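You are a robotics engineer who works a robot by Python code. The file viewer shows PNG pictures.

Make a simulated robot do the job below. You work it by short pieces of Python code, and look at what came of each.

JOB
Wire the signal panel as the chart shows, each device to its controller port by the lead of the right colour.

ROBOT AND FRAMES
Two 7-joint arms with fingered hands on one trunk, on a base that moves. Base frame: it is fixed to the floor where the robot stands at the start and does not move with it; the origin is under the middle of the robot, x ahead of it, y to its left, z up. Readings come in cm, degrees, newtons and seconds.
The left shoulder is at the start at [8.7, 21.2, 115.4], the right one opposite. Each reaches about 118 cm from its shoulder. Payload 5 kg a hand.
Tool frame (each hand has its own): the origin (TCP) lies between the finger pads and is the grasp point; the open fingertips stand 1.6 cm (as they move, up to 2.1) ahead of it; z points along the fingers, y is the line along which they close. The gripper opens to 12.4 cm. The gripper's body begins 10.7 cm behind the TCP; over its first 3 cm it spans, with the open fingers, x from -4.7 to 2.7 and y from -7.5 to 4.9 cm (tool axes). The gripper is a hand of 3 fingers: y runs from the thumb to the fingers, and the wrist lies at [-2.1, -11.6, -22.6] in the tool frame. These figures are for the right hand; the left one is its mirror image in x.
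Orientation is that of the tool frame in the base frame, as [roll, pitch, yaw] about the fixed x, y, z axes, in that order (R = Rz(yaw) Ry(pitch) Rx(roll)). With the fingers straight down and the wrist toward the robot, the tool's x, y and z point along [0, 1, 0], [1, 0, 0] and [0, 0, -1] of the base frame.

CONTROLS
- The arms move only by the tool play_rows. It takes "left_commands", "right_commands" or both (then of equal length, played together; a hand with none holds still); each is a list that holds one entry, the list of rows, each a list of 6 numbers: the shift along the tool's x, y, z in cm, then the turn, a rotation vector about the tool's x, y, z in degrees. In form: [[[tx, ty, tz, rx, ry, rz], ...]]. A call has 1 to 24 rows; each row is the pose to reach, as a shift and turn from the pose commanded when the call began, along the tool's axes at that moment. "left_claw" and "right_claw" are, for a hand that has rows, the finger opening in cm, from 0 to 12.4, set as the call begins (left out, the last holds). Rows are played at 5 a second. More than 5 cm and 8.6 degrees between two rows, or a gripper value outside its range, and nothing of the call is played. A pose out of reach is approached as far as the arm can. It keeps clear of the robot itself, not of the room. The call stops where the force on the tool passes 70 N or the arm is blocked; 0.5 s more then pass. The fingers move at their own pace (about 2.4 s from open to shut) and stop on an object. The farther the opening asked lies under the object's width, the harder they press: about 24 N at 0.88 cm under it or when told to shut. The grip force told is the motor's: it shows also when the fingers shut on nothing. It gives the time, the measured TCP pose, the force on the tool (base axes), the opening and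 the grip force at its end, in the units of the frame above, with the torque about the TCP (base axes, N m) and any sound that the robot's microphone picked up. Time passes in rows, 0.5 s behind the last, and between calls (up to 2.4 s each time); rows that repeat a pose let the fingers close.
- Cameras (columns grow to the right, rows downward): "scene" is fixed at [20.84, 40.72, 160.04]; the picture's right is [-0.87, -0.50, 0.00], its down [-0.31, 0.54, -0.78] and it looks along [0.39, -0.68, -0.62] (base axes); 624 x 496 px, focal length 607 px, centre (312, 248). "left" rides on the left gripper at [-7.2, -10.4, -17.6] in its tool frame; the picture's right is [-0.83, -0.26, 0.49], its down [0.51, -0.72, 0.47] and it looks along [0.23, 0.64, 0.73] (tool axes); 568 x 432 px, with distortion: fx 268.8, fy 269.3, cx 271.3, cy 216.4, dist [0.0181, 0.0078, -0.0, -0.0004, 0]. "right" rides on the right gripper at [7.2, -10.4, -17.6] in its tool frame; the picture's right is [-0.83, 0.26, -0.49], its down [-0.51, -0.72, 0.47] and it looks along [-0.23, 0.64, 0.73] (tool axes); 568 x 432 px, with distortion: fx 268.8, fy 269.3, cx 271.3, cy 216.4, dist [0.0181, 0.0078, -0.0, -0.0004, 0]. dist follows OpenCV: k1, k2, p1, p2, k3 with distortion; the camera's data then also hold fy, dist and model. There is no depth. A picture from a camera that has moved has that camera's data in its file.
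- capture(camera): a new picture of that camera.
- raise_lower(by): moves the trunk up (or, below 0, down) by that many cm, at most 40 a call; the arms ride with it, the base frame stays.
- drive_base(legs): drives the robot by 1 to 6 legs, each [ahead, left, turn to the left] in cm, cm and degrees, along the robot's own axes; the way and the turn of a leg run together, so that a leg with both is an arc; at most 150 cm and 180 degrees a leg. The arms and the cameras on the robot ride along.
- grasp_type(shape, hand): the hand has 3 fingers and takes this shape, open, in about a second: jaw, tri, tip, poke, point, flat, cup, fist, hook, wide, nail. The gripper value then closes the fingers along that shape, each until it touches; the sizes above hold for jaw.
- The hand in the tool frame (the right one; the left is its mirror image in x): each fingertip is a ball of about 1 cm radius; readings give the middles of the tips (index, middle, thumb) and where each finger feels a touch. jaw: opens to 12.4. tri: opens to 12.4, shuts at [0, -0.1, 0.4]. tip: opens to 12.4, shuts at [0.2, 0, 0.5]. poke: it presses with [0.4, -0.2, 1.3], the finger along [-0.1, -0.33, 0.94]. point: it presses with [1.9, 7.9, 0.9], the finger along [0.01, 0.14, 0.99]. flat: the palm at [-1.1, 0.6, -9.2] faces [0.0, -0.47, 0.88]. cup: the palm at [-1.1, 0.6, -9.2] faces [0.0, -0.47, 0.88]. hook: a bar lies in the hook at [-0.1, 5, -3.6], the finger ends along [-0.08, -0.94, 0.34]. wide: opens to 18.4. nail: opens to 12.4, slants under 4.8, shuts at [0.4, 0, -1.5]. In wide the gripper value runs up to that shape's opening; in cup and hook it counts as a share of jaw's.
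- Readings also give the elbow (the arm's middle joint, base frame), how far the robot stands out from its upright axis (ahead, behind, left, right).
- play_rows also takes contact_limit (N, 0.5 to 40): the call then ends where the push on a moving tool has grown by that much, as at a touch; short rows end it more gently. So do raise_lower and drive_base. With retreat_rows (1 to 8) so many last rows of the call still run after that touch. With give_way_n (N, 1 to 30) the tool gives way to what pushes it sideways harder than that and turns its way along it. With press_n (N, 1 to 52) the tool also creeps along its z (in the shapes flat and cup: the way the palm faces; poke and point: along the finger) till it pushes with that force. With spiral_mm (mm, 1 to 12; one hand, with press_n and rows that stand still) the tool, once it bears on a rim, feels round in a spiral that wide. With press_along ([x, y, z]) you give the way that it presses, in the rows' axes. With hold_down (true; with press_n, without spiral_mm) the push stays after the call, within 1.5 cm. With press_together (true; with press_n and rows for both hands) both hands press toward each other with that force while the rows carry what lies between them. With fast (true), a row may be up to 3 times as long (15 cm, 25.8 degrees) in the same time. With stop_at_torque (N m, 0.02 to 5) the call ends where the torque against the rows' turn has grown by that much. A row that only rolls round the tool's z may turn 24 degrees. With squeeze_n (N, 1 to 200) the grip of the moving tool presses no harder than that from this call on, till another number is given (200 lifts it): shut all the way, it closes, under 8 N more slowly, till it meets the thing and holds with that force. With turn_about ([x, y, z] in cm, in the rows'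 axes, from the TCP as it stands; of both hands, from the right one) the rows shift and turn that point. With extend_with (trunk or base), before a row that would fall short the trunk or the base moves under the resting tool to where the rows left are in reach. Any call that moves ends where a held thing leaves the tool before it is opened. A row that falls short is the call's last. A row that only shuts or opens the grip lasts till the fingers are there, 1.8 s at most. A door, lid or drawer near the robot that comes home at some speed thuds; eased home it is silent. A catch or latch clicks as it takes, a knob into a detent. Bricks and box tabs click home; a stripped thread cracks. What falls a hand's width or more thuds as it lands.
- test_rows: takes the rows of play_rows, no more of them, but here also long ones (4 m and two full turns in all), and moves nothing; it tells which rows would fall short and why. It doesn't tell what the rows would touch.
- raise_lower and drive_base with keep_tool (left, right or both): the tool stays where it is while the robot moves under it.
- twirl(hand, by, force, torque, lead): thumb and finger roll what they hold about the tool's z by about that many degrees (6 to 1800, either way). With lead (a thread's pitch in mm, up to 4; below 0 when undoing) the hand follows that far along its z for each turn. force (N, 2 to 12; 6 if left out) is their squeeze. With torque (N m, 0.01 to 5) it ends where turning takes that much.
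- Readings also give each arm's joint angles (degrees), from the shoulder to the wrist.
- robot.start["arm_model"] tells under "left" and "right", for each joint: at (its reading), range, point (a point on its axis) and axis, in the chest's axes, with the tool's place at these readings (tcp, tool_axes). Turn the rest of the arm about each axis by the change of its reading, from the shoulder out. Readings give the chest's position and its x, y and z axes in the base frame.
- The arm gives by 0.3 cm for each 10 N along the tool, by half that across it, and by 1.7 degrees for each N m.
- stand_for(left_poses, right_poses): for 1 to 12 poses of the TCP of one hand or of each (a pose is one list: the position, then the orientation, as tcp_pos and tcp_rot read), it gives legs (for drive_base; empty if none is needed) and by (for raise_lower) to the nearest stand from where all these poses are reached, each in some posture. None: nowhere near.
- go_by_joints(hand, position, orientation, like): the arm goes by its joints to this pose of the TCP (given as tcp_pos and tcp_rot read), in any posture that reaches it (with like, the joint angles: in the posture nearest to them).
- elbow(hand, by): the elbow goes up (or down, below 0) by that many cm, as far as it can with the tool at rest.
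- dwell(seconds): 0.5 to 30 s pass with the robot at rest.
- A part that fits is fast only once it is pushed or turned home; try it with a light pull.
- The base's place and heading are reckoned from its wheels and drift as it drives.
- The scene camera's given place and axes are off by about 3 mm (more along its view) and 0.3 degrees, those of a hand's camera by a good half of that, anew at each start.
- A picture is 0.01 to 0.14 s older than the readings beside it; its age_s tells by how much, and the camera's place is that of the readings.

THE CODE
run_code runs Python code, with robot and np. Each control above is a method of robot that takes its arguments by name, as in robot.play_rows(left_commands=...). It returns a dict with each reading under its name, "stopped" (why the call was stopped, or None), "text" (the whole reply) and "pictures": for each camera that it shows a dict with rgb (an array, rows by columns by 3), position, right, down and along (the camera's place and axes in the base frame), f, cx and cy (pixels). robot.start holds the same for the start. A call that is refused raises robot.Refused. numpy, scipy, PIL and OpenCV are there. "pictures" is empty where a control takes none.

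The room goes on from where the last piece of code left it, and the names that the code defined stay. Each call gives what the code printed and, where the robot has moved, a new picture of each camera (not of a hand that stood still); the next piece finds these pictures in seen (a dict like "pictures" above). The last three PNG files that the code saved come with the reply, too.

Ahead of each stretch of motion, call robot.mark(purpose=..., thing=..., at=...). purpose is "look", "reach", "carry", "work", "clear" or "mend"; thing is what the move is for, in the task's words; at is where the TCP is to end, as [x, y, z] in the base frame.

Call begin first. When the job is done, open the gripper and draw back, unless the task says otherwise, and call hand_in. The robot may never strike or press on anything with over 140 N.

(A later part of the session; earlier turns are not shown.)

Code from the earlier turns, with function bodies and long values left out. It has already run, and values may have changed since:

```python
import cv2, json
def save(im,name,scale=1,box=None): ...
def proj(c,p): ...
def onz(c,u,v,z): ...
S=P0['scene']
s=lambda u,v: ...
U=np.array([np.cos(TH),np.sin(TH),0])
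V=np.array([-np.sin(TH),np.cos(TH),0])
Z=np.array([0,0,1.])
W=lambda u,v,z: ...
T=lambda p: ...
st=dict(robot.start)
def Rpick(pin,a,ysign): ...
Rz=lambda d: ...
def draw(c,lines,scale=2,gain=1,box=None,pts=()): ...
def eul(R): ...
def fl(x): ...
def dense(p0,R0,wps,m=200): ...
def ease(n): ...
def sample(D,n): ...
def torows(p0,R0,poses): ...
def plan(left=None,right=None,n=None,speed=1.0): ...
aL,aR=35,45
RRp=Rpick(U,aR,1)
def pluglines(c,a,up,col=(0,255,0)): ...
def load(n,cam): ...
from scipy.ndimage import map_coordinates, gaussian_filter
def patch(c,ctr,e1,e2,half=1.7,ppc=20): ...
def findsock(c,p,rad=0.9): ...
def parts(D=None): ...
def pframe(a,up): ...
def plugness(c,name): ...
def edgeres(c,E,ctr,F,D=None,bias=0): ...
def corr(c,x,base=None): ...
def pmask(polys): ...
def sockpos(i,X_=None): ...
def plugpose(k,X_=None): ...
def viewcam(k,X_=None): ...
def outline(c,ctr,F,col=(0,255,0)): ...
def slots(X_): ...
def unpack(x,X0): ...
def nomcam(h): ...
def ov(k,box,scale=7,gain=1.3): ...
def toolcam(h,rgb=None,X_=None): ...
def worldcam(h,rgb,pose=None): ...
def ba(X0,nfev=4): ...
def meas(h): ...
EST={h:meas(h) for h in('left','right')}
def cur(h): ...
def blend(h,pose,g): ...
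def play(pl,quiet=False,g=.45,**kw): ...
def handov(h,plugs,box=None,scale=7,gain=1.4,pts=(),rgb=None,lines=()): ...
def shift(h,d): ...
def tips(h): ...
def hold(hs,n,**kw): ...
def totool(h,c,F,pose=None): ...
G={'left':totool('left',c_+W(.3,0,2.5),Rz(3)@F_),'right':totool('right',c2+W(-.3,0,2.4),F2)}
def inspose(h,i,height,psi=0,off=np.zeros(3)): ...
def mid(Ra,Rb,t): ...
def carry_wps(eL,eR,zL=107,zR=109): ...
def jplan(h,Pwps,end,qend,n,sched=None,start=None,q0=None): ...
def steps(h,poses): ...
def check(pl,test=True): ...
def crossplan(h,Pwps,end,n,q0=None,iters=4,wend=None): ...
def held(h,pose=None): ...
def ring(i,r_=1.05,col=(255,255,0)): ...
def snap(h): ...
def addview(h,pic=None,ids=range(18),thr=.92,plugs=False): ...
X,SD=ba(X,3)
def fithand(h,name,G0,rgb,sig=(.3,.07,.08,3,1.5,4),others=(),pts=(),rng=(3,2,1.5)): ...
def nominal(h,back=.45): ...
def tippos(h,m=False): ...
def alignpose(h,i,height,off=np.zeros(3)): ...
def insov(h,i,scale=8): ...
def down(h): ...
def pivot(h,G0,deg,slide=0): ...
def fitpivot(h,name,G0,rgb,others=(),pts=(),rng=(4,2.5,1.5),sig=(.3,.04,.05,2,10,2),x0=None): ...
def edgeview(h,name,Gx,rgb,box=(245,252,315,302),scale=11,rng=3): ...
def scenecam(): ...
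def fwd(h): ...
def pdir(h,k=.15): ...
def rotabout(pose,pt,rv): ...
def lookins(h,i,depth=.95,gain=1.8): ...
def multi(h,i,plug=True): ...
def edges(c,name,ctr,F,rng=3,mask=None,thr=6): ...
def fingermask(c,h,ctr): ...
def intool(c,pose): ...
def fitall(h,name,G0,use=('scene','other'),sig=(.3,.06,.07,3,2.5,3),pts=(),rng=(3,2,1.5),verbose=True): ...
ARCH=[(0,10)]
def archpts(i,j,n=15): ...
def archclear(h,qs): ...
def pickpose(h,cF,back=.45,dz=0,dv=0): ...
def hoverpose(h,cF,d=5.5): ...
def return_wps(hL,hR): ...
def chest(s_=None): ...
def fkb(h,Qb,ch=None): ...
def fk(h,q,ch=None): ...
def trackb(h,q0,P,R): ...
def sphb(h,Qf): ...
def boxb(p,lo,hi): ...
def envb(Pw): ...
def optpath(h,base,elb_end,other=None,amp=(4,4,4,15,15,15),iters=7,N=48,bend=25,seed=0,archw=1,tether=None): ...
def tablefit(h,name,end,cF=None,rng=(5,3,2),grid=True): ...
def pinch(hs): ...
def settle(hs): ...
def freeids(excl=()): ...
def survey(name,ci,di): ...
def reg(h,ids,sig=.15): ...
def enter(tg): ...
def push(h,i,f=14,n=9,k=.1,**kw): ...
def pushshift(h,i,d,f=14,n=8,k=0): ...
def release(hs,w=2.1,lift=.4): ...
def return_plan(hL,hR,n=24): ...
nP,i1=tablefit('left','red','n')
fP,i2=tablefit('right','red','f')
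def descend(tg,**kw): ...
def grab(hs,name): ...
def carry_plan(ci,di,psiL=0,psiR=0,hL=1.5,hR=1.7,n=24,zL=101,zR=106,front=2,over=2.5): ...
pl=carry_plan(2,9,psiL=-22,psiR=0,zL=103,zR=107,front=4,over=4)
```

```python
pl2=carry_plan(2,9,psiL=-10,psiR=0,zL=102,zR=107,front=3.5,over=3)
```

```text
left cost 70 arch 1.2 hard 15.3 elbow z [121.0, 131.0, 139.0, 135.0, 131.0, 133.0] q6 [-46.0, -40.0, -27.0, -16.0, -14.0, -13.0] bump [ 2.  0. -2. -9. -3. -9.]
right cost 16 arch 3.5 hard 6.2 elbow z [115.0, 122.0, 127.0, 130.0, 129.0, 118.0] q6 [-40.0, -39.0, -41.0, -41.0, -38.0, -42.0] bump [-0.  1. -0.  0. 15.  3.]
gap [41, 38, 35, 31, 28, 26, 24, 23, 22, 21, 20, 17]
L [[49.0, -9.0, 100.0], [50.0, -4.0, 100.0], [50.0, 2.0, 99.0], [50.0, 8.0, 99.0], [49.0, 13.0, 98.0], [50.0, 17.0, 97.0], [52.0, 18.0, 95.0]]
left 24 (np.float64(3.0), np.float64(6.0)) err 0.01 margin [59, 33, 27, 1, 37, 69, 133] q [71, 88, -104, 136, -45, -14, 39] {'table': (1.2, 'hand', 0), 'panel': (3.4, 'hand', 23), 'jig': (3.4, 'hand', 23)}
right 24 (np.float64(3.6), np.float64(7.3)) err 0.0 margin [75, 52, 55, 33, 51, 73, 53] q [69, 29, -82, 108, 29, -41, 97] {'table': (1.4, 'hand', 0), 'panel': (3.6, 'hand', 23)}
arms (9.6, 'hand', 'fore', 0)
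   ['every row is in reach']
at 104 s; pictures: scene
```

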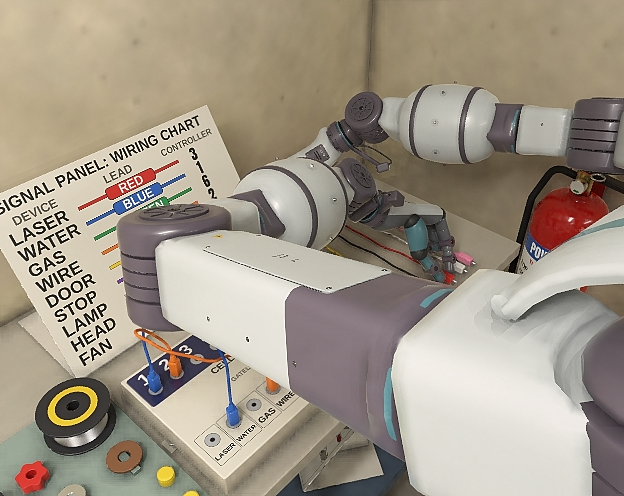

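```python
def survey(name,ci,di):
    reg('left',[i for i in freeids() if i>=9 and abs(i-di)<=2])
    G['left'],e=fitall('left',name,G['left'],use=('scene',),sig=(.15,.05,.05,2,2,1.5));EST['left']=(cur('left')[0]+e*.5,cur('left')[1])
    reg('right',freeids([ci,di]))
    G['right'],e=fitall('right',name,nominal('right',.5),sig=(.3,.06,.06,3,2,2.5));EST['right']=(cur('right')[0]+e,cur('right')[1])
    for h,i in(('left',di),('right',ci)):print(h,'tip',T(tippos(h)-sockpos(i)),'axis',T(held(h)[1][:,0]),'est-meas',T(cur(h)[0]-meas(h)[0]))
    a=multi('left',di)[:518,:1036];b=multi('right',ci)[:518];w=max(a.shape[1],b.shape[1])
    save(np.vstack([np.pad(x,((0,0),(0,w-x.shape[1]),(0,0))) for x in(a,b)]),'a.png',.8)
robot.mark(purpose='carry',thing='red lead',at=fl(pl2['left'][-1][0]))
r_=play(pl2,g=.8)
survey('red',2,9)
```

```text
stop: None t 109.3
  l tcp [52.32 18.38 94.38] d [-0.13  0.15 -0.21] [ 0.2 -0.1  0. ] F [-0.   0.6 -0.1] w 1.17 gf 6.2 q [67, 88, -100, 136, -46, -14, 39] elb [ 21.  67. 132.]
  r tcp [65.81  9.51 94.71] d [ 0.16 -0.07 -0.07] [-0.  -0.4  0.1] F [-0.1  0.9 -0.3] w 1.07 gf 6.2 q [67, 29, -81, 108, 30, -41, 94] elb [ 33. -47. 110.]
   ['left_touch: [[-0.25, 0.69, 0.55], -, [-0.11, -0.79, 0.43]]', 'right_touch: [[0.22, 0.72, 0.52], -, [0.11, -0.63, 0.41]]']
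left sockets [9] hand err [ 0.    0.06 -0.11] [0.01 0.   0.  ] res 0.7
left fit [-0.03  0.01  0.01  0.01 -0.11  0.34] sd [1.8 1.4 1. ] hand err [-0.02 -0.02 -0.  ] n [40, 14] rms 0.45
right sockets [4] hand err [-0.11 -0.03 -0.05] [ 0.01  0.02 -0.02] res 0.8
right fit [0.02 0.09 0.03 3.33 1.75 2.05] sd [2.3 0.7 0.9] hand err [-0.02  0.1  -0.06] n [34, 23, 0] rms 0.77
left tip [-0.13  0.16  1.25] axis [-0. -0. -1.] est-meas [ 0.01  0.02 -0.07]
right tip [0.04 0.15 1.55] axis [ 0.03  0.02 -1.  ] est-meas [-0.17  0.08 -0.1 ]
at 111 s; pictures: scene, right, left, a.png
```

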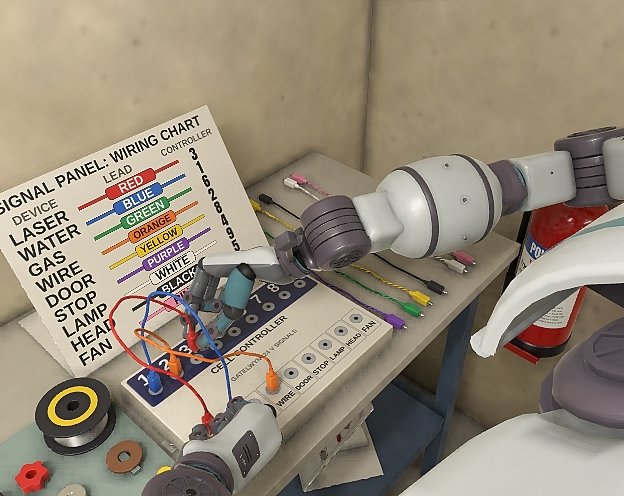

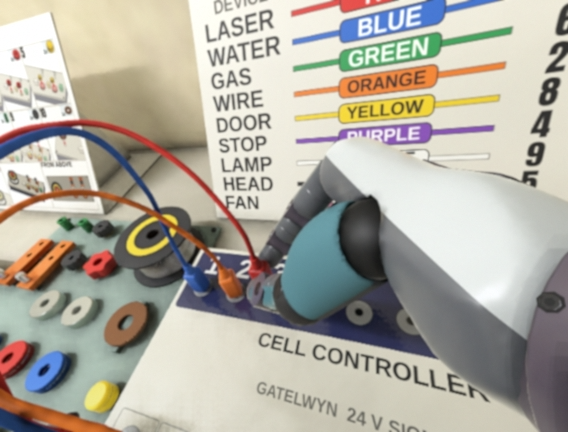

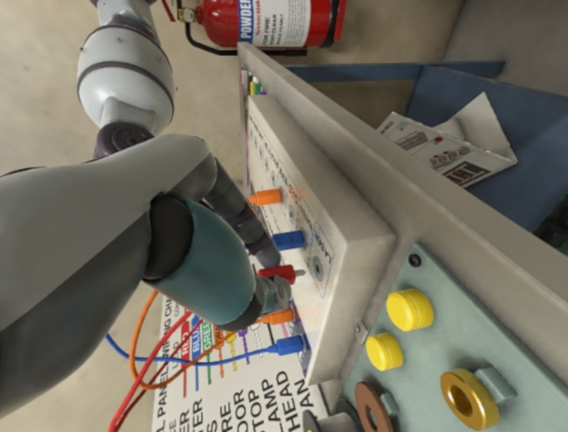

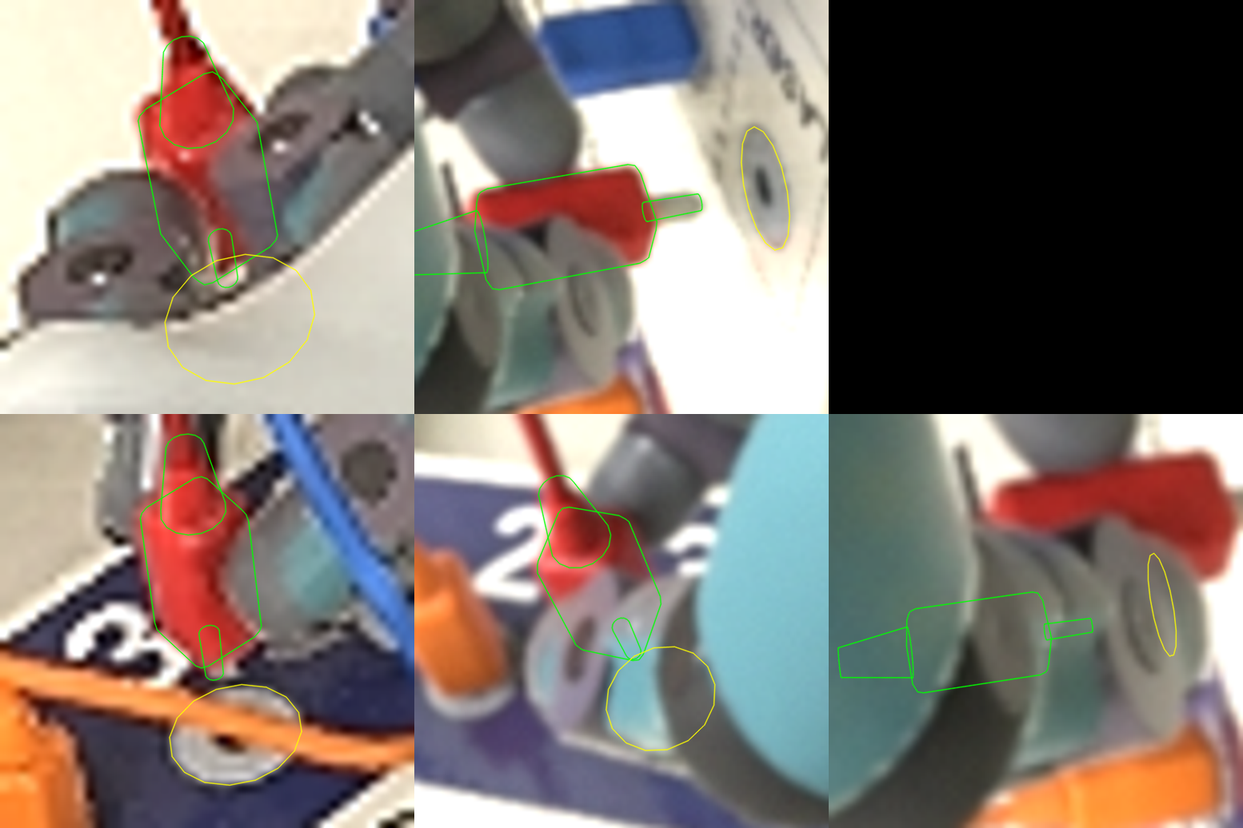

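```python
robot.mark(purpose='work',thing='red plugs into LASER and port 3',at=fl(alignpose('left',9,-.95)[0]))
r_=enter({'left':9,'right':2})
okL=pushshift('left',9,fwd('left')*.25,n=11,k=.1)
okR=pushshift('right',2,fwd('right')*.1,n=11,k=.1) if okL else False
if not(okL and okR):save(np.vstack([lookins('left',9),lookins('right',2)]),'a.png',.85)
```

```text
stop: None t 112.5
  l tcp [52.49 18.14 93.01] d [ 0.04 -0.1   0.07] [-0.1  0.1  0. ] F [-0.1  0.2  2. ] w 1.24 gf 6.5 q [65, 87, -100, 135, -49, -14, 42] elb [ 21.  67. 131.]
  r tcp [65.75  9.45 93.02] d [ 0.06 -0.07  0.06] [-0.2  0.1  0.2] F [0.3 0.2 1.6] w 0.84 gf 6.1 q [68, 29, -81, 106, 31, -43, 93] elb [ 34. -47. 110.]
   ['left_touch: [[-0.17, 0.6, 0.43], -, [-0.08, -0.75, 0.33]]', 'right_touch: [[0.2, 0.67, 0.51], -, [0.09, -0.86, 0.3]]']
left push: tip [ 0.18 -0.15 -0.55] F [-4.2  1.  12.4] gf 13.7 ['left_mean force: [-3.9, 0.89, 12.16]'] [[-0.25, 1.29, 0.44], [0.21, -1.45, 0.32]]
at 115 s; pictures: scene, right, left, a.png
```

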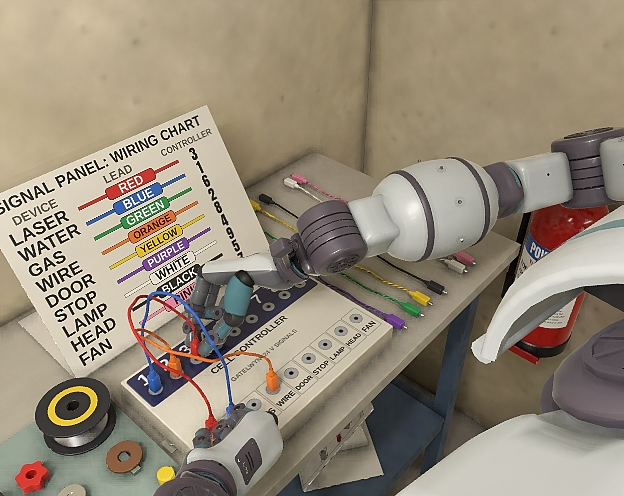

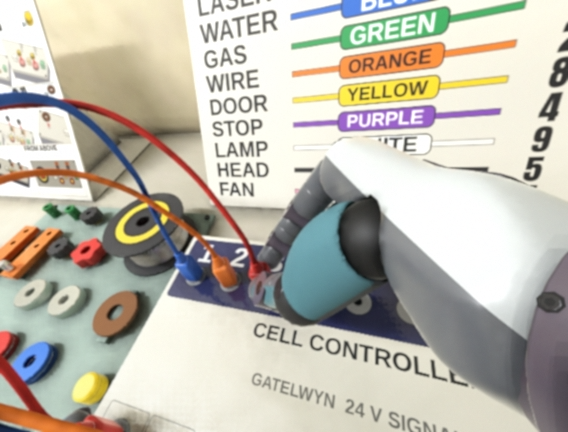

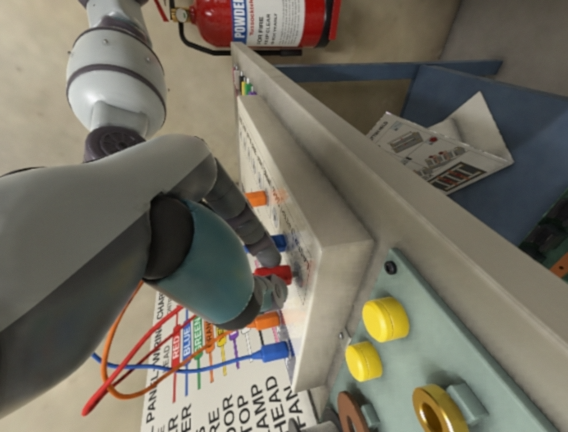

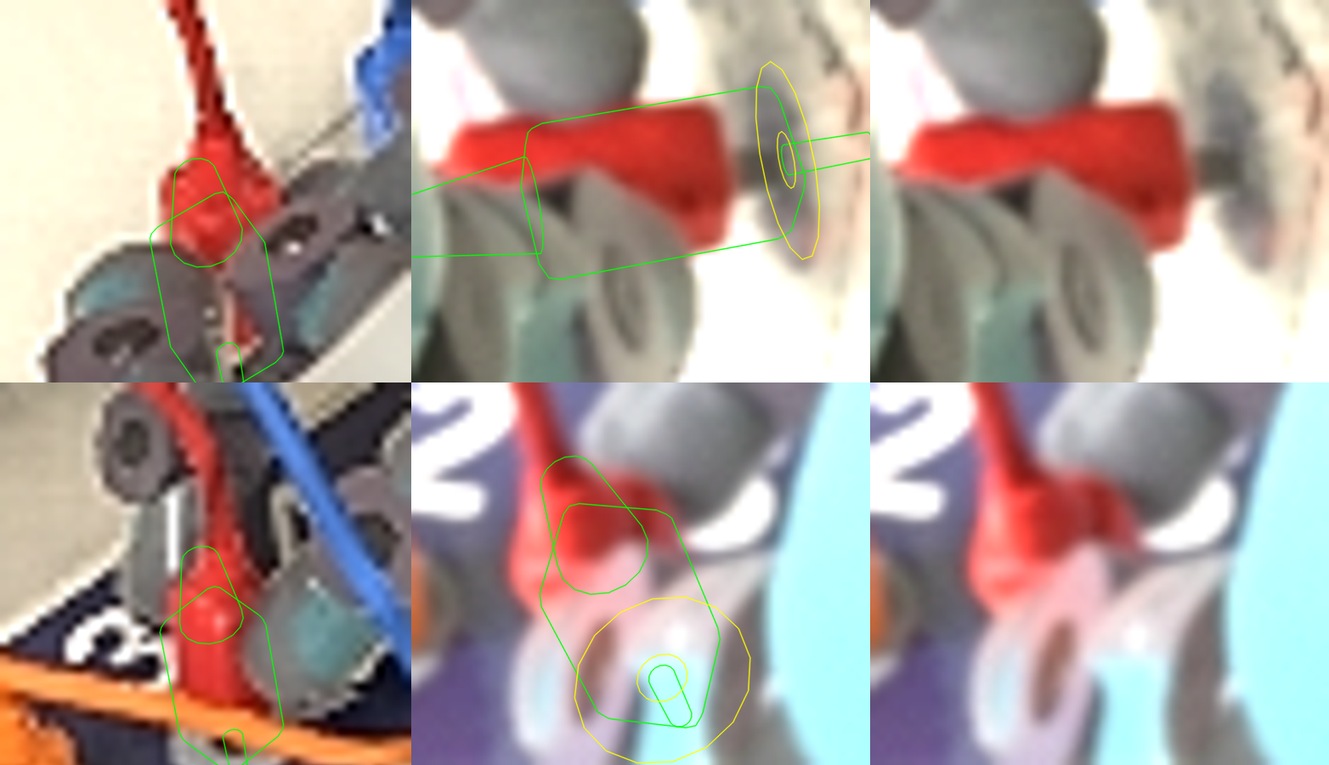

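```python
okL=pushshift('left',9,W(.1,.27,0),n=10)
okR=pushshift('right',2,fwd('right')*.12,n=11,k=.1) if okL else False
if not(okL and okR):save(np.vstack([lookins('left',9),lookins('right',2)]),'a.png',.85)
```

```text
left push: tip [ 0.23 -0.02 -0.65] F [-3.4  0.1 13. ] gf 13.9 ['left_mean force: [-4.36, 0.59, 13.21]'] [[-0.25, 1.29, 0.44], [-0.07, -1.61, 0.28]]
at 117 s; pictures: scene, a.png
```

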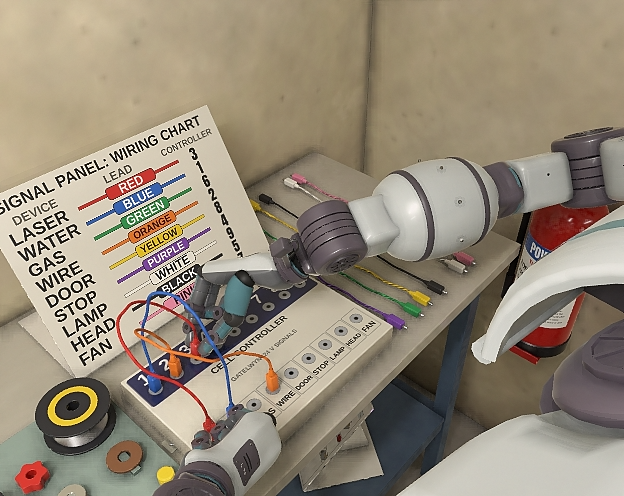

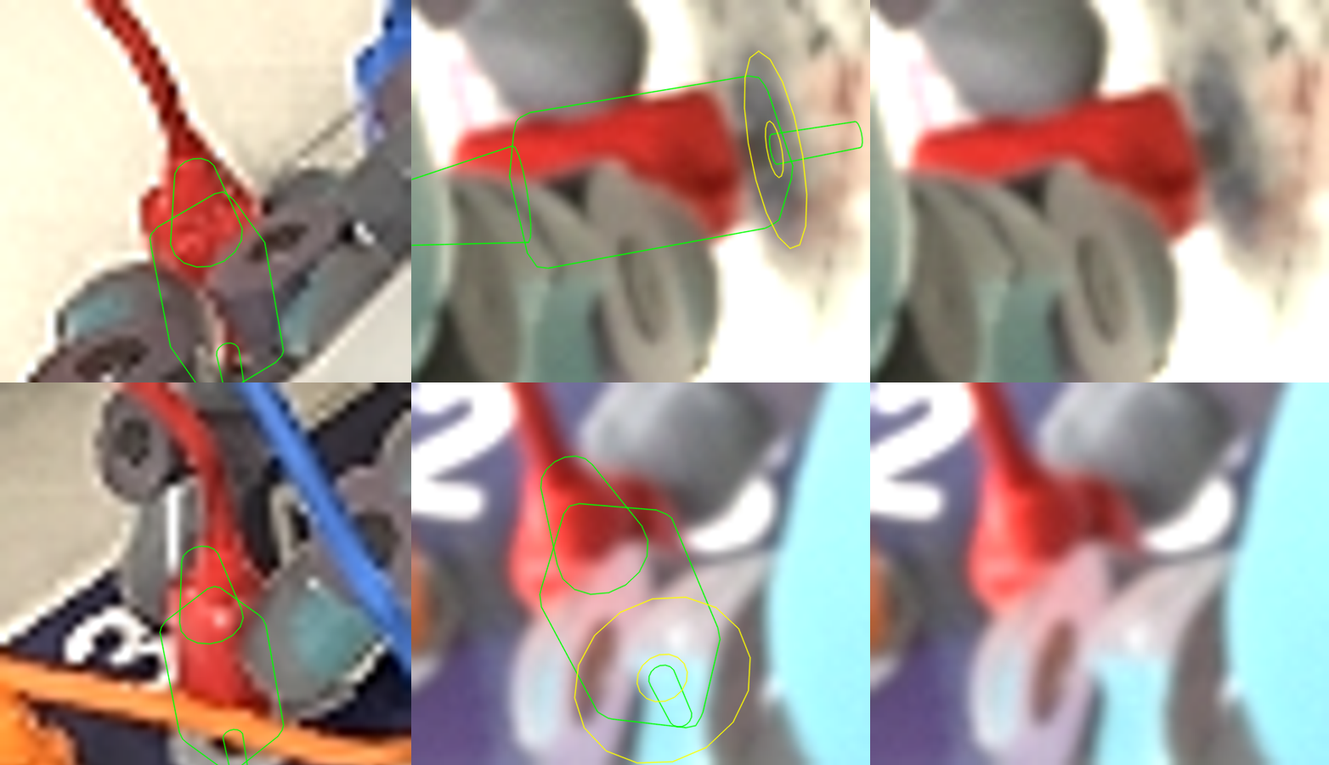

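```python
def pushwig(h,i,d,r_=.15,f=15,n=14,k=0,per=6,lead=2):
    a,b=fwd(h),np.cross(Z,fwd(h));ps=[]
    for j in range(n):
        g=min(1,(j+1)/max(lead,1));w=0 if j<lead-1 or j>=n-2 else r_;ph=2*np.pi*(j-lead+1)/per
        ps.append(shift(h,d*g+w*(np.cos(ph)*-a+np.sin(ph)*b)))
    r=play({h:ps},press_n=f,press_along=pdir(h,k),quiet=True)
    print(h,'push: tip',T(tippos(h)-sockpos(i)),'F',T(st[h+'_wrist_force']).round(1),'gf',st[h+'_finger_force'],[l for l in r['text'].split('\n') if 'heard' in l or 'stopp' in l or l.startswith(h+'_mean')],st[h+'_fingertips'][::2])
    return 'snap' in r['text']
okL=pushwig('left',9,W(-.15,0,0),n=10)
okR=pushshift('right',2,fwd('right')*.1,n=11,k=.1) if okL else False
if not(okL and okR):save(np.vstack([lookins('left',9),lookins('right',2)]),'a.png',.85)
```

```text
left push: tip [ 0.05 -0.03 -1.24] F [-4.4  0.7 13.4] gf 14.0 ['heard: snap'] [[-0.25, 1.29, 0.44], [-0.19, -1.52, 0.26]]
right push: tip [ 0.02 -0.   -0.63] F [ 3.  -2.6 12.6] gf 14.3 ['right_mean force: [1.79, -3.16, 12.67]'] [[0.43, 1.33, 0.47], [0.18, -1.27, 0.2]]
at 123 s; pictures: scene, right, left, a.png
```

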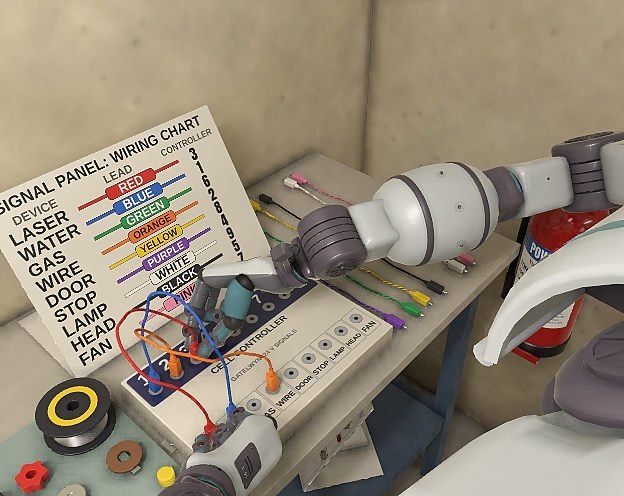

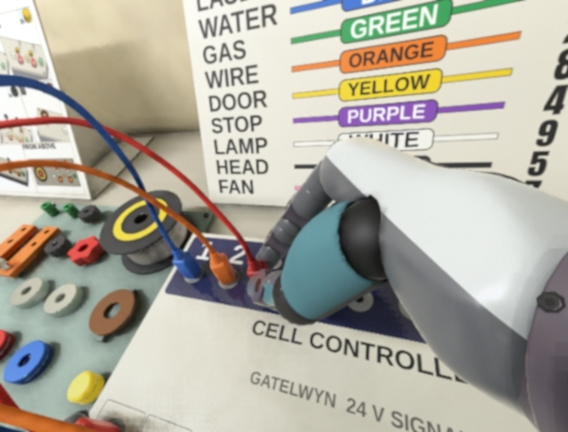

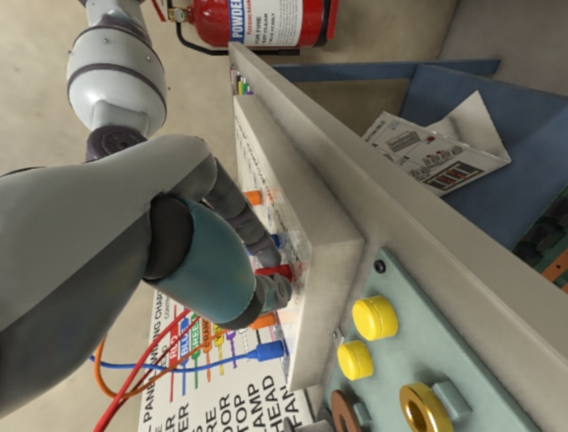

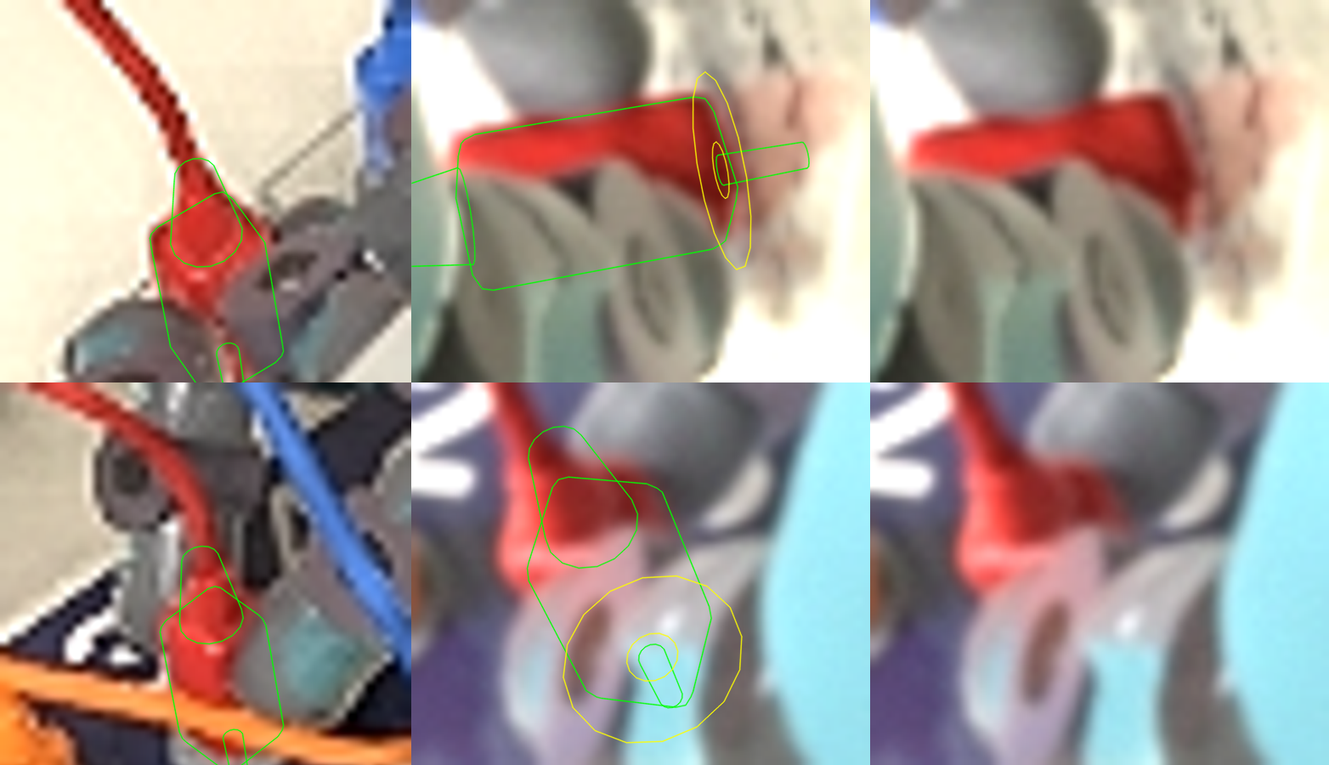

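```python
okR=pushwig('right',2,W(.2,0,0),n=10)
save(lookins('right',2),'a.png',.85)
```

```text
right push: tip [ 0.05 -0.01 -1.18] F [ 0.7 -3.8 14.6] gf 14.1 ['heard: snap'] [[0.43, 1.33, 0.47], [0.33, -1.23, 0.28]]
at 125 s; pictures: scene, right, a.png
```

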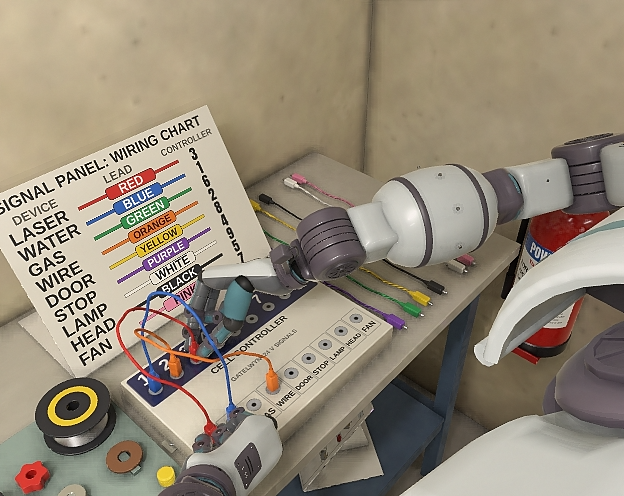

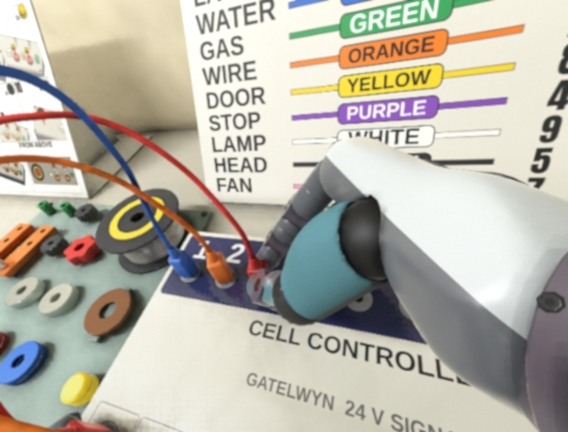

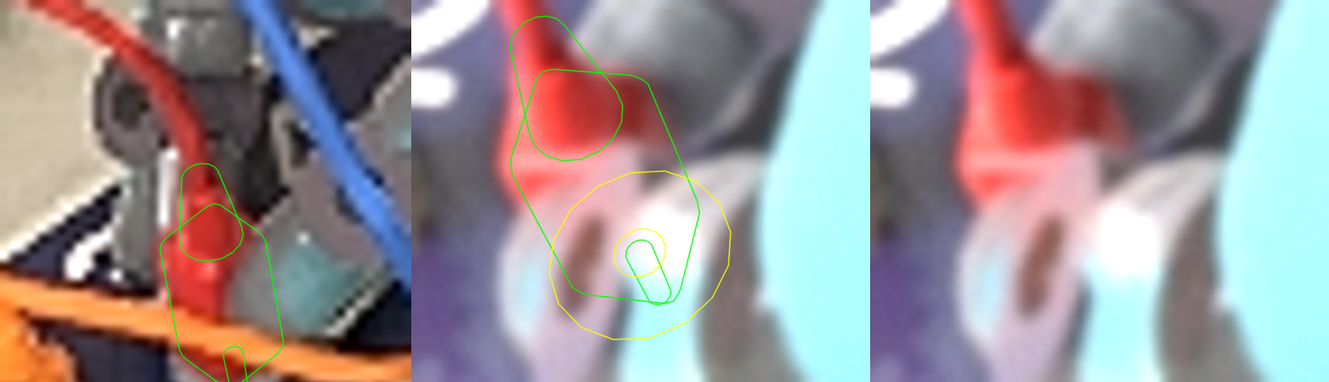

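```python
ARCH.append((2,9))
c=intool(scenecam(),cur('right'));ppc=40
ys=np.arange(-10,8,1/ppc);zs=np.arange(-14,3,1/ppc);Zz,Yy=np.meshgrid(zs,ys,indexing='ij')
uv=proj(c,np.stack([np.full_like(Yy,.1),Yy,Zz],-1)).astype(np.float32);im=cv2.remap(c['rgb'],uv[...,0],uv[...,1],cv2.INTER_CUBIC)
for y in range(-10,8,2):cv2.line(im,(int((y+10)*ppc),0),(int((y+10)*ppc),im.shape[0]),(0,255,255),1);cv2.putText(im,str(y),(int((y+10)*ppc)+2,12),0,.45,(255,0,0),1)
for z in range(-14,3,2):cv2.line(im,(0,int((z+14)*ppc)),(im.shape[1],int((z+14)*ppc)),(0,255,255),1);cv2.putText(im,str(z),(2,int((z+14)*ppc)-2),0,.45,(255,0,0),1)
save(im,'a.png')
cs=corr(S,X['cam']['scene'])
print([T(onz(cs,*s(*p)[1:],90.0)).round(2) for p in[(603,525),(907,712),(93,880)]],T(plugpose(('purple','n'))[0]),T(plugpose(('green','n'))[0]))
```

```text
[array([ 70.1 , -14.94,  90.  ]), array([ 47.47, -14.51,  90.  ]), array([70.37, 20.78, 90.  ])] [ 49.52 -18.64  86.75] [ 49.03 -22.89  86.75]
at 125 s; pictures: a.png
```

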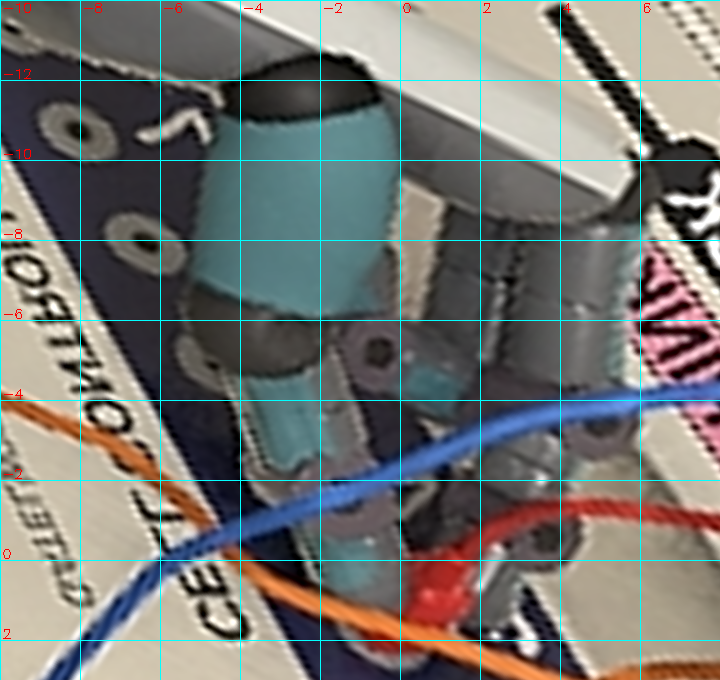

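```python
robot.mark(purpose='clear',thing='red plugs',at=fl(cur('left')[0]))
release(['left','right'])
c_,F_=plugpose(('purple','n'));YAW=-11
hL=hoverpose('left',(c_,Rz(YAW)@F_));waitR=(W(83,-33,95),RRp)
def return_plan(hL,hR,n=24,uL=46.5):
    (pL_,RL_),(pR_,RR_)=cur('left'),cur('right');a,b=T(pL_),T(pR_);ea,eb=T(hL[0]),T(hR[0])
    lv=lambda t:a[1]+(ea[1]-a[1])*t;rv=lambda t:b[1]-6+(eb[1]-b[1]+6)*t
    wl=[(pL_-fwd('left')*3.5+Z*.3,RL_),(W(uL,lv(.35),95),mid(RL_,hL[1],.25)),(W(uL+1,lv(.85),98),mid(RL_,hL[1],.75)),hL]
    wr=[(pR_-RR_[:,2]*7,RR_),(W(71,rv(.35),101),mid(RR_,hR[1],.3)),(W(71+(eb[0]-71)*.5,rv(.85),100),mid(RR_,hR[1],.8)),hR]
    base=plan(left=wl,right=wr,n=n)
    pL_,QL=optpath('left',base['left'],130,bend=15,amp=(2.5,3,3,15,15,15));pR_,QR=optpath('right',base['right'],119,other=QL)
    pl={'left':pL_,'right':pR_};check(pl);return pl
pl=return_plan(hL,waitR)
```

```text
released [(2.25, array([-0.9, -1.7, -0.3]), array([-0.01,  0.08, -0.04])), (2.27, array([ 0.3, -0.1,  0.7]), array([ 0.09, -0.05, -0.27]))] ['right_touch: [[-0.42, 2.09, 1.55], -, -]']
left cost 46 arch 0.6 hard 13.3 elbow z [131.0, 131.0, 132.0, 142.0, 140.0, 133.0] q6 [-15.0, -12.0, -16.0, -19.0, -34.0, -45.0] bump [ 2.  0.  2. -5.  4. -5.]
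right cost 15 arch 0.7 hard 5.0 elbow z [110.0, 120.0, 128.0, 127.0, 125.0, 122.0] q6 [-42.0, -42.0, -40.0, -36.0, -32.0, -32.0] bump [-0.  1.  0.  1. 14. -1.]
left 24 (np.float64(2.7), np.float64(6.1)) err 0.0 margin [52, 44, 17, 3, 24, 59, 120] q [94, 21, -110, 83, 140, -56, -44] {'table': (4.4, 'hand', 0), 'panel': (0.7, 'hand', 0), 'jig': (3.7, 'hand', 0)}
right 24 (np.float64(3.3), np.float64(7.4)) err 0.0 margin [79, 52, 55, 34, 56, 72, 68] q [74, 47, -74, 82, 108, -34, -104] {'side': (5.8, 'up', 18), 'table': (5.2, 'hand', 0), 'panel': (1.5, 'hand', 0)}
arms (12.9, 'hand', 'hand', 23)
   ['every row is in reach']
at 127 s; pictures: scene, right, left
```

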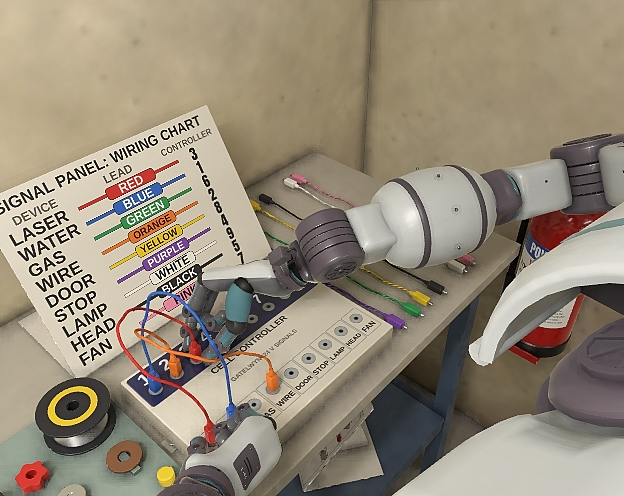

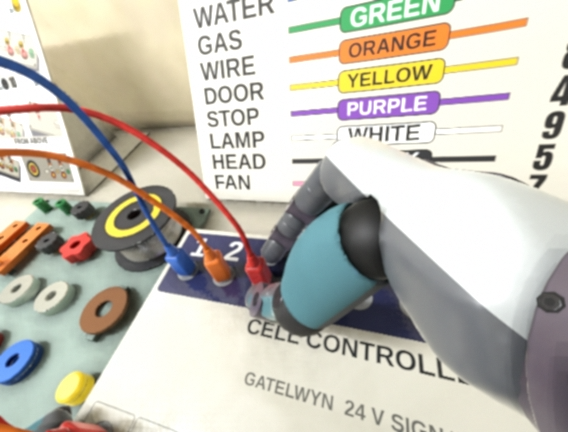

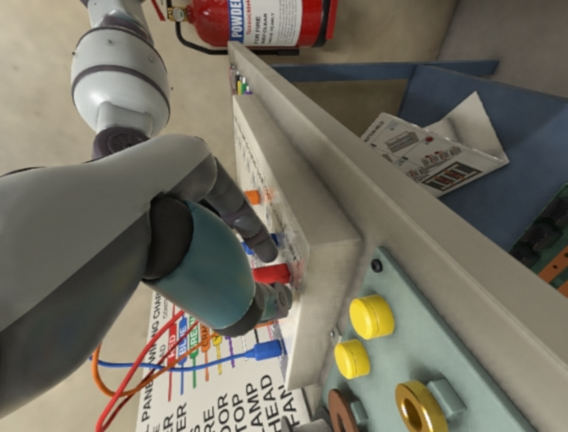

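```python
robot.mark(purpose='reach',thing='purple lead',at=fl(pickpose('left',plugpose(('purple','n')))[0]))
r_=play(pl,g=.7,left_claw=1.7)
nP,i1=tablefit('left','purple','n');print(st['left_fingertips'])
c=worldcam('left',snap('left')['rgb']);b=(230,220,400,400)
Ls=[(W(47.3,-14.55,90),W(70,-14.95,90),(255,255,0)),(W(47.3,-14.55,86.1),W(70,-14.95,86.1),(255,255,0))]+outline(c,*nP)
save(draw(c,Ls,4,1.3,b),'a.png')
```

```text
stop: None t 132.7
  l tcp [ 53.57 -19.36  91.94] d [ 0.21  0.15 -0.14] [-0.4 -0.2 -0. ] F [-1.  -0.3 -0.5] w 1.55 gf 0.1 q [92, 22, -107, 83, 136, -57, -42] elb [ 55.  28. 126.]
  r tcp [ 82.89 -33.08  94.87] d [-0.11 -0.08 -0.13] [ 0.1  0.4 -0.4] F [-0.1 -0.6 -0.3] w 2.26 gf 0.0 q [73, 47, -72, 81, 107, -35, -103] elb [ 27. -58. 119.]
left purple moved [-0.07 -0.11 -0.28] n 49 rms 0.28 at [ 49.45 -18.76  86.75]
[[-0.17, 1.84, 0.52], [1.31, -0.41, -5.65], [-0.03, -1.93, 0.38]]
at 133 s; pictures: scene, right, left, a.png
```

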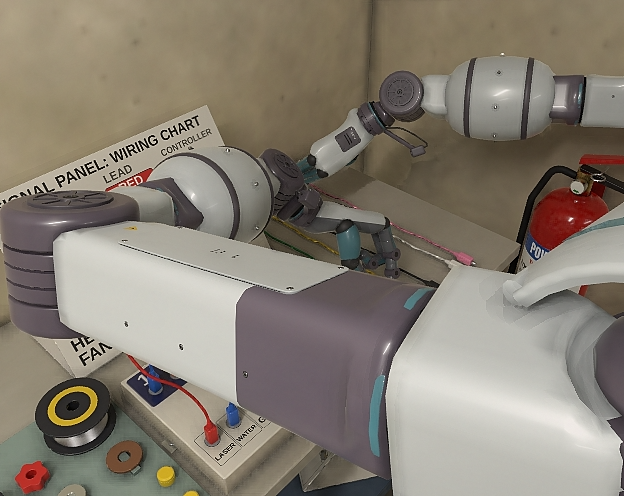

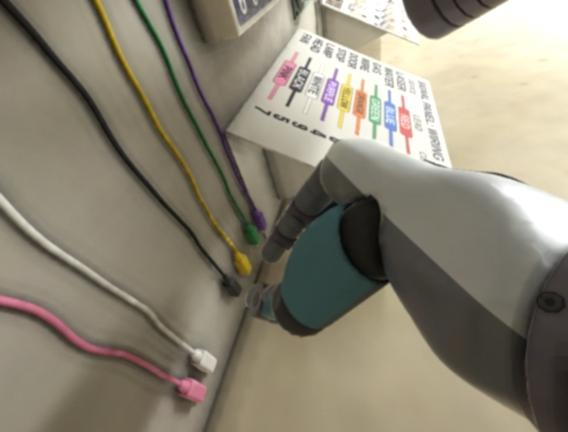

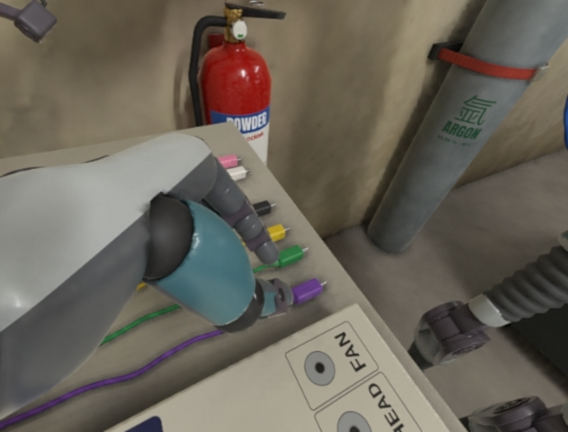

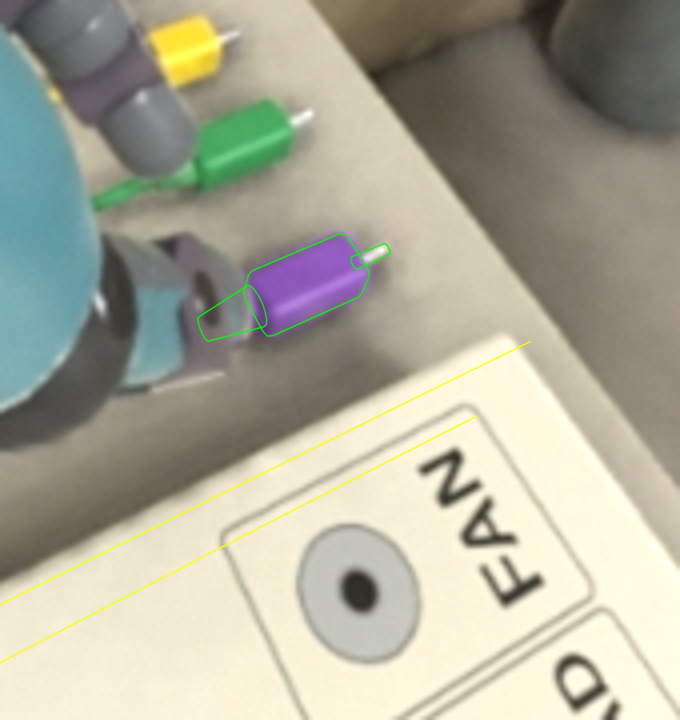

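```python
r_=descend({'left':((nP[0],Rz(-13)@nP[1]),-.25)},contact_limit=5)
```

```text
stop: None t 135.6
  l tcp [ 50.   -19.33  87.73] d [-0.14 -0.07  0.11] [0.1 0.1 0.2] F [-0.4 -0.4 -0.6] w 1.59 gf 0.0 q [90, 21, -109, 84, 135, -55, -44] elb [ 55.  26. 124.]
at 136 s; pictures: scene, left
```

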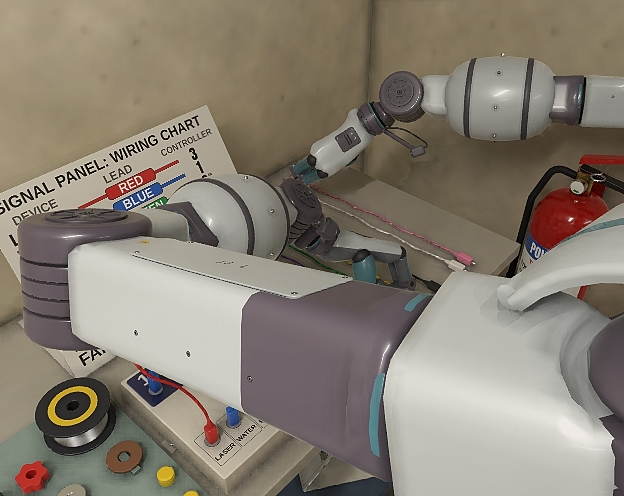

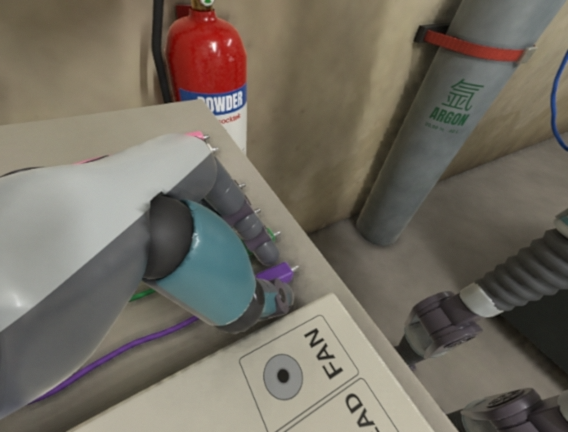

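```python
settle(['left']);pinch(['left'])
g0=nominal('left',.35);G['left']=fithand('left','purple',(g0[0],g0[1]@Rz(6)),snap('left')['rgb'],sig=(.4,.07,.05,2,.7,8),rng=(4,3,2,1.5))
save(handov('left',[held('left')],box=(235,240,315,310),scale=6),'a.png')
def pull_plan(name,du,dv,lift=3,n=12,vfar=None):
    p,R=cur('left');c2,F2=plugpose((name,'f'));c2=c2-U*(du-.4)+V*(dv*.25)
    eL=(p-U*du+V*dv+Z*lift,Rpick(-U,aL,1))
    wl=[(p+W(-1.5,dv*.15,2),R),(p+W(-du*.5,dv,lift),mid(R,eL[1],.6)),eL]
    hR=hoverpose('right',(c2,F2),6)
    pl=plan(left=wl,right=[hR],n=n);check(pl);return pl,(c2,F2)
pl,fguess=pull_plan('purple',17,-2)
```

```text
stop: None t 136.3
  l tcp [ 50.08 -19.21  87.72] d [-0.02  0.07  0.07] [0.2 0.  0.1] F [1.4 0.2 4.9] w 1.64 gf 0.0 q [90, 20, -109, 84, 135, -55, -44] elb [ 55.  27. 124.]
   ['left_mean force: [0.49, -0.26, 2.26]', 'left_touch: [-, -, [0.73, -2.16, 1.52]]', 'right_mean force: [-0.2, -0.17, 0.24]']
stop: None t 138.2
  l tcp [ 50.05 -19.22  87.71] d [-0.03 -0.01 -0.01] [-0.1  0.  -0. ] F [-0.4  0.5  1.7] w 1.03 gf 13.9 q [90, 20, -109, 84, 135, -55, -44] elb [ 55.  27. 124.]
   ['left_mean force: [-0.26, 0.89, 2.84]', 'left_touch: [[-0.23, 0.75, 0.42], -, [0.11, -0.76, 0.51]]', 'right_mean force: [-0.04, 0.13, -0.13]']
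[[[-0.32, 1.41, 0.53], [-0.05, -1.55, 0.29]]]
left fit [-0.2   0.08  0.03  0.05 -0.11 -1.33] n [39] rms 0.67
left 12 (np.float64(1.8), np.float64(2.0)) err 0.0 margin [70, 44, 23, 30, 29, 61, 129] q [100, 21, -124, 114, 123, -18, -13] {'table': (0.8, 'hand', 0), 'panel': (1.5, 'hand', 0)}
right 12 (np.float64(1.8), np.float64(0.1)) err 0.0 margin [96, 70, 64, 39, 58, 81, 70] q [72, 50, -82, 105, 71, -24, -64] {'table': (4.4, 'hand', 11), 'panel': (2.9, 'hand', 11)}
arms (11.0, 'hand', 'cam', 10)
   ['every row is in reach']
at 138 s; pictures: scene, left, a.png
```

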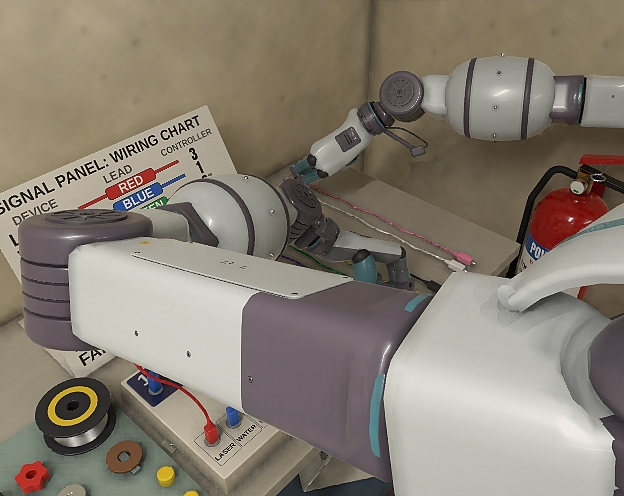

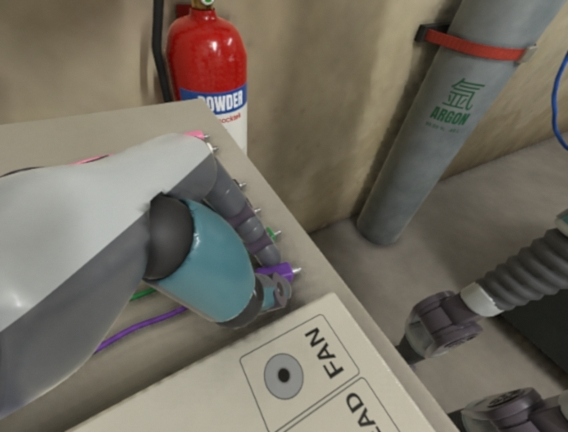

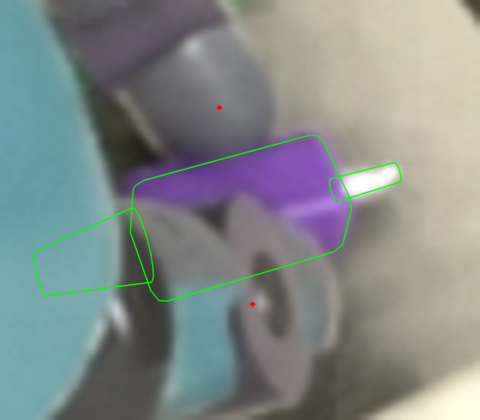

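```python
pl,fguess=pull_plan('purple',17,-3)
robot.mark(purpose='carry',thing='purple lead',at=fl(pl['left'][-1][0]))
r_=play(pl,g=.8,contact_limit=4,right_claw=2.0)
def blob(h,name,guess,rad=4):
    "coarse search of a lying plug around a guess"
    c=worldcam(h,snap(h)['rgb']);al=plugness(c,name);c0,F0=guess;c0=c0.copy();c0[2]=X['pz'][0];best=(-1e9,)
    g=np.array([[i,j,k] for i in(-1.1,-.4,.4,1.1) for j in(-.45,.45) for k in(-.45,.45)])
    for du in np.arange(-rad,rad+.01,.25):
        for dv in np.arange(-rad,rad+.01,.25):
            uv=proj(c,c0+U*du+V*dv+g@F0.T);v=map_coordinates(al,(uv[:,1],uv[:,0]),order=1,mode='constant',cval=al.min())
            sc=v.mean()+np.sort(v)[:5].mean()
            if sc>best[0]:best=(sc,c0+U*du+V*dv)
    return best[1],F0
fP,i2=tablefit('right','purple','f',blob('right','purple',fguess),rng=(5,4,3,2));save(i2,'a.png')
```

```text
left 12 (np.float64(1.8), np.float64(1.9)) err 0.0 margin [70, 42, 23, 31, 29, 61, 129] q [100, 19, -124, 113, 123, -18, -12] {'table': (0.8, 'hand', 0), 'panel': (1.5, 'hand', 0)}
right 12 (np.float64(1.7), np.float64(0.1)) err 0.0 margin [96, 70, 64, 39, 58, 81, 70] q [72, 51, -82, 105, 71, -24, -64] {'table': (4.4, 'hand', 11), 'panel': (2.9, 'hand', 11)}
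arms (10.6, 'hand', 'cam', 10)
   ['every row is in reach']
stop: None t 146.6
  l tcp [ 32.95 -22.25  90.5 ] d [-0.11 -0.03 -0.21] [ 0.2  0.  -0.1] F [-0.1 -0.  -0.2] w 0.92 gf 6.4 q [100, 19, -124, 113, 122, -18, -12] elb [ 56.  26. 131.]
  r tcp [ 71.1  -19.67  91.78] d [ 0.13  0.12 -0.14] [-0.3  0.1  0.1] F [0.6 1.  1. ] w 2.16 gf 0.0 q [72, 50, -82, 105, 72, -24, -65] elb [ 24. -60. 118.]
   ['left_touch: [[-0.36, 0.69, 0.62], -, [-0.1, -0.72, 0.23]]']
right purple moved [-0.12 -0.16  0.8 ] n 55 rms 0.68 at [ 75.01 -20.15  86.75]
at 147 s; pictures: scene, right, left, a.png
```

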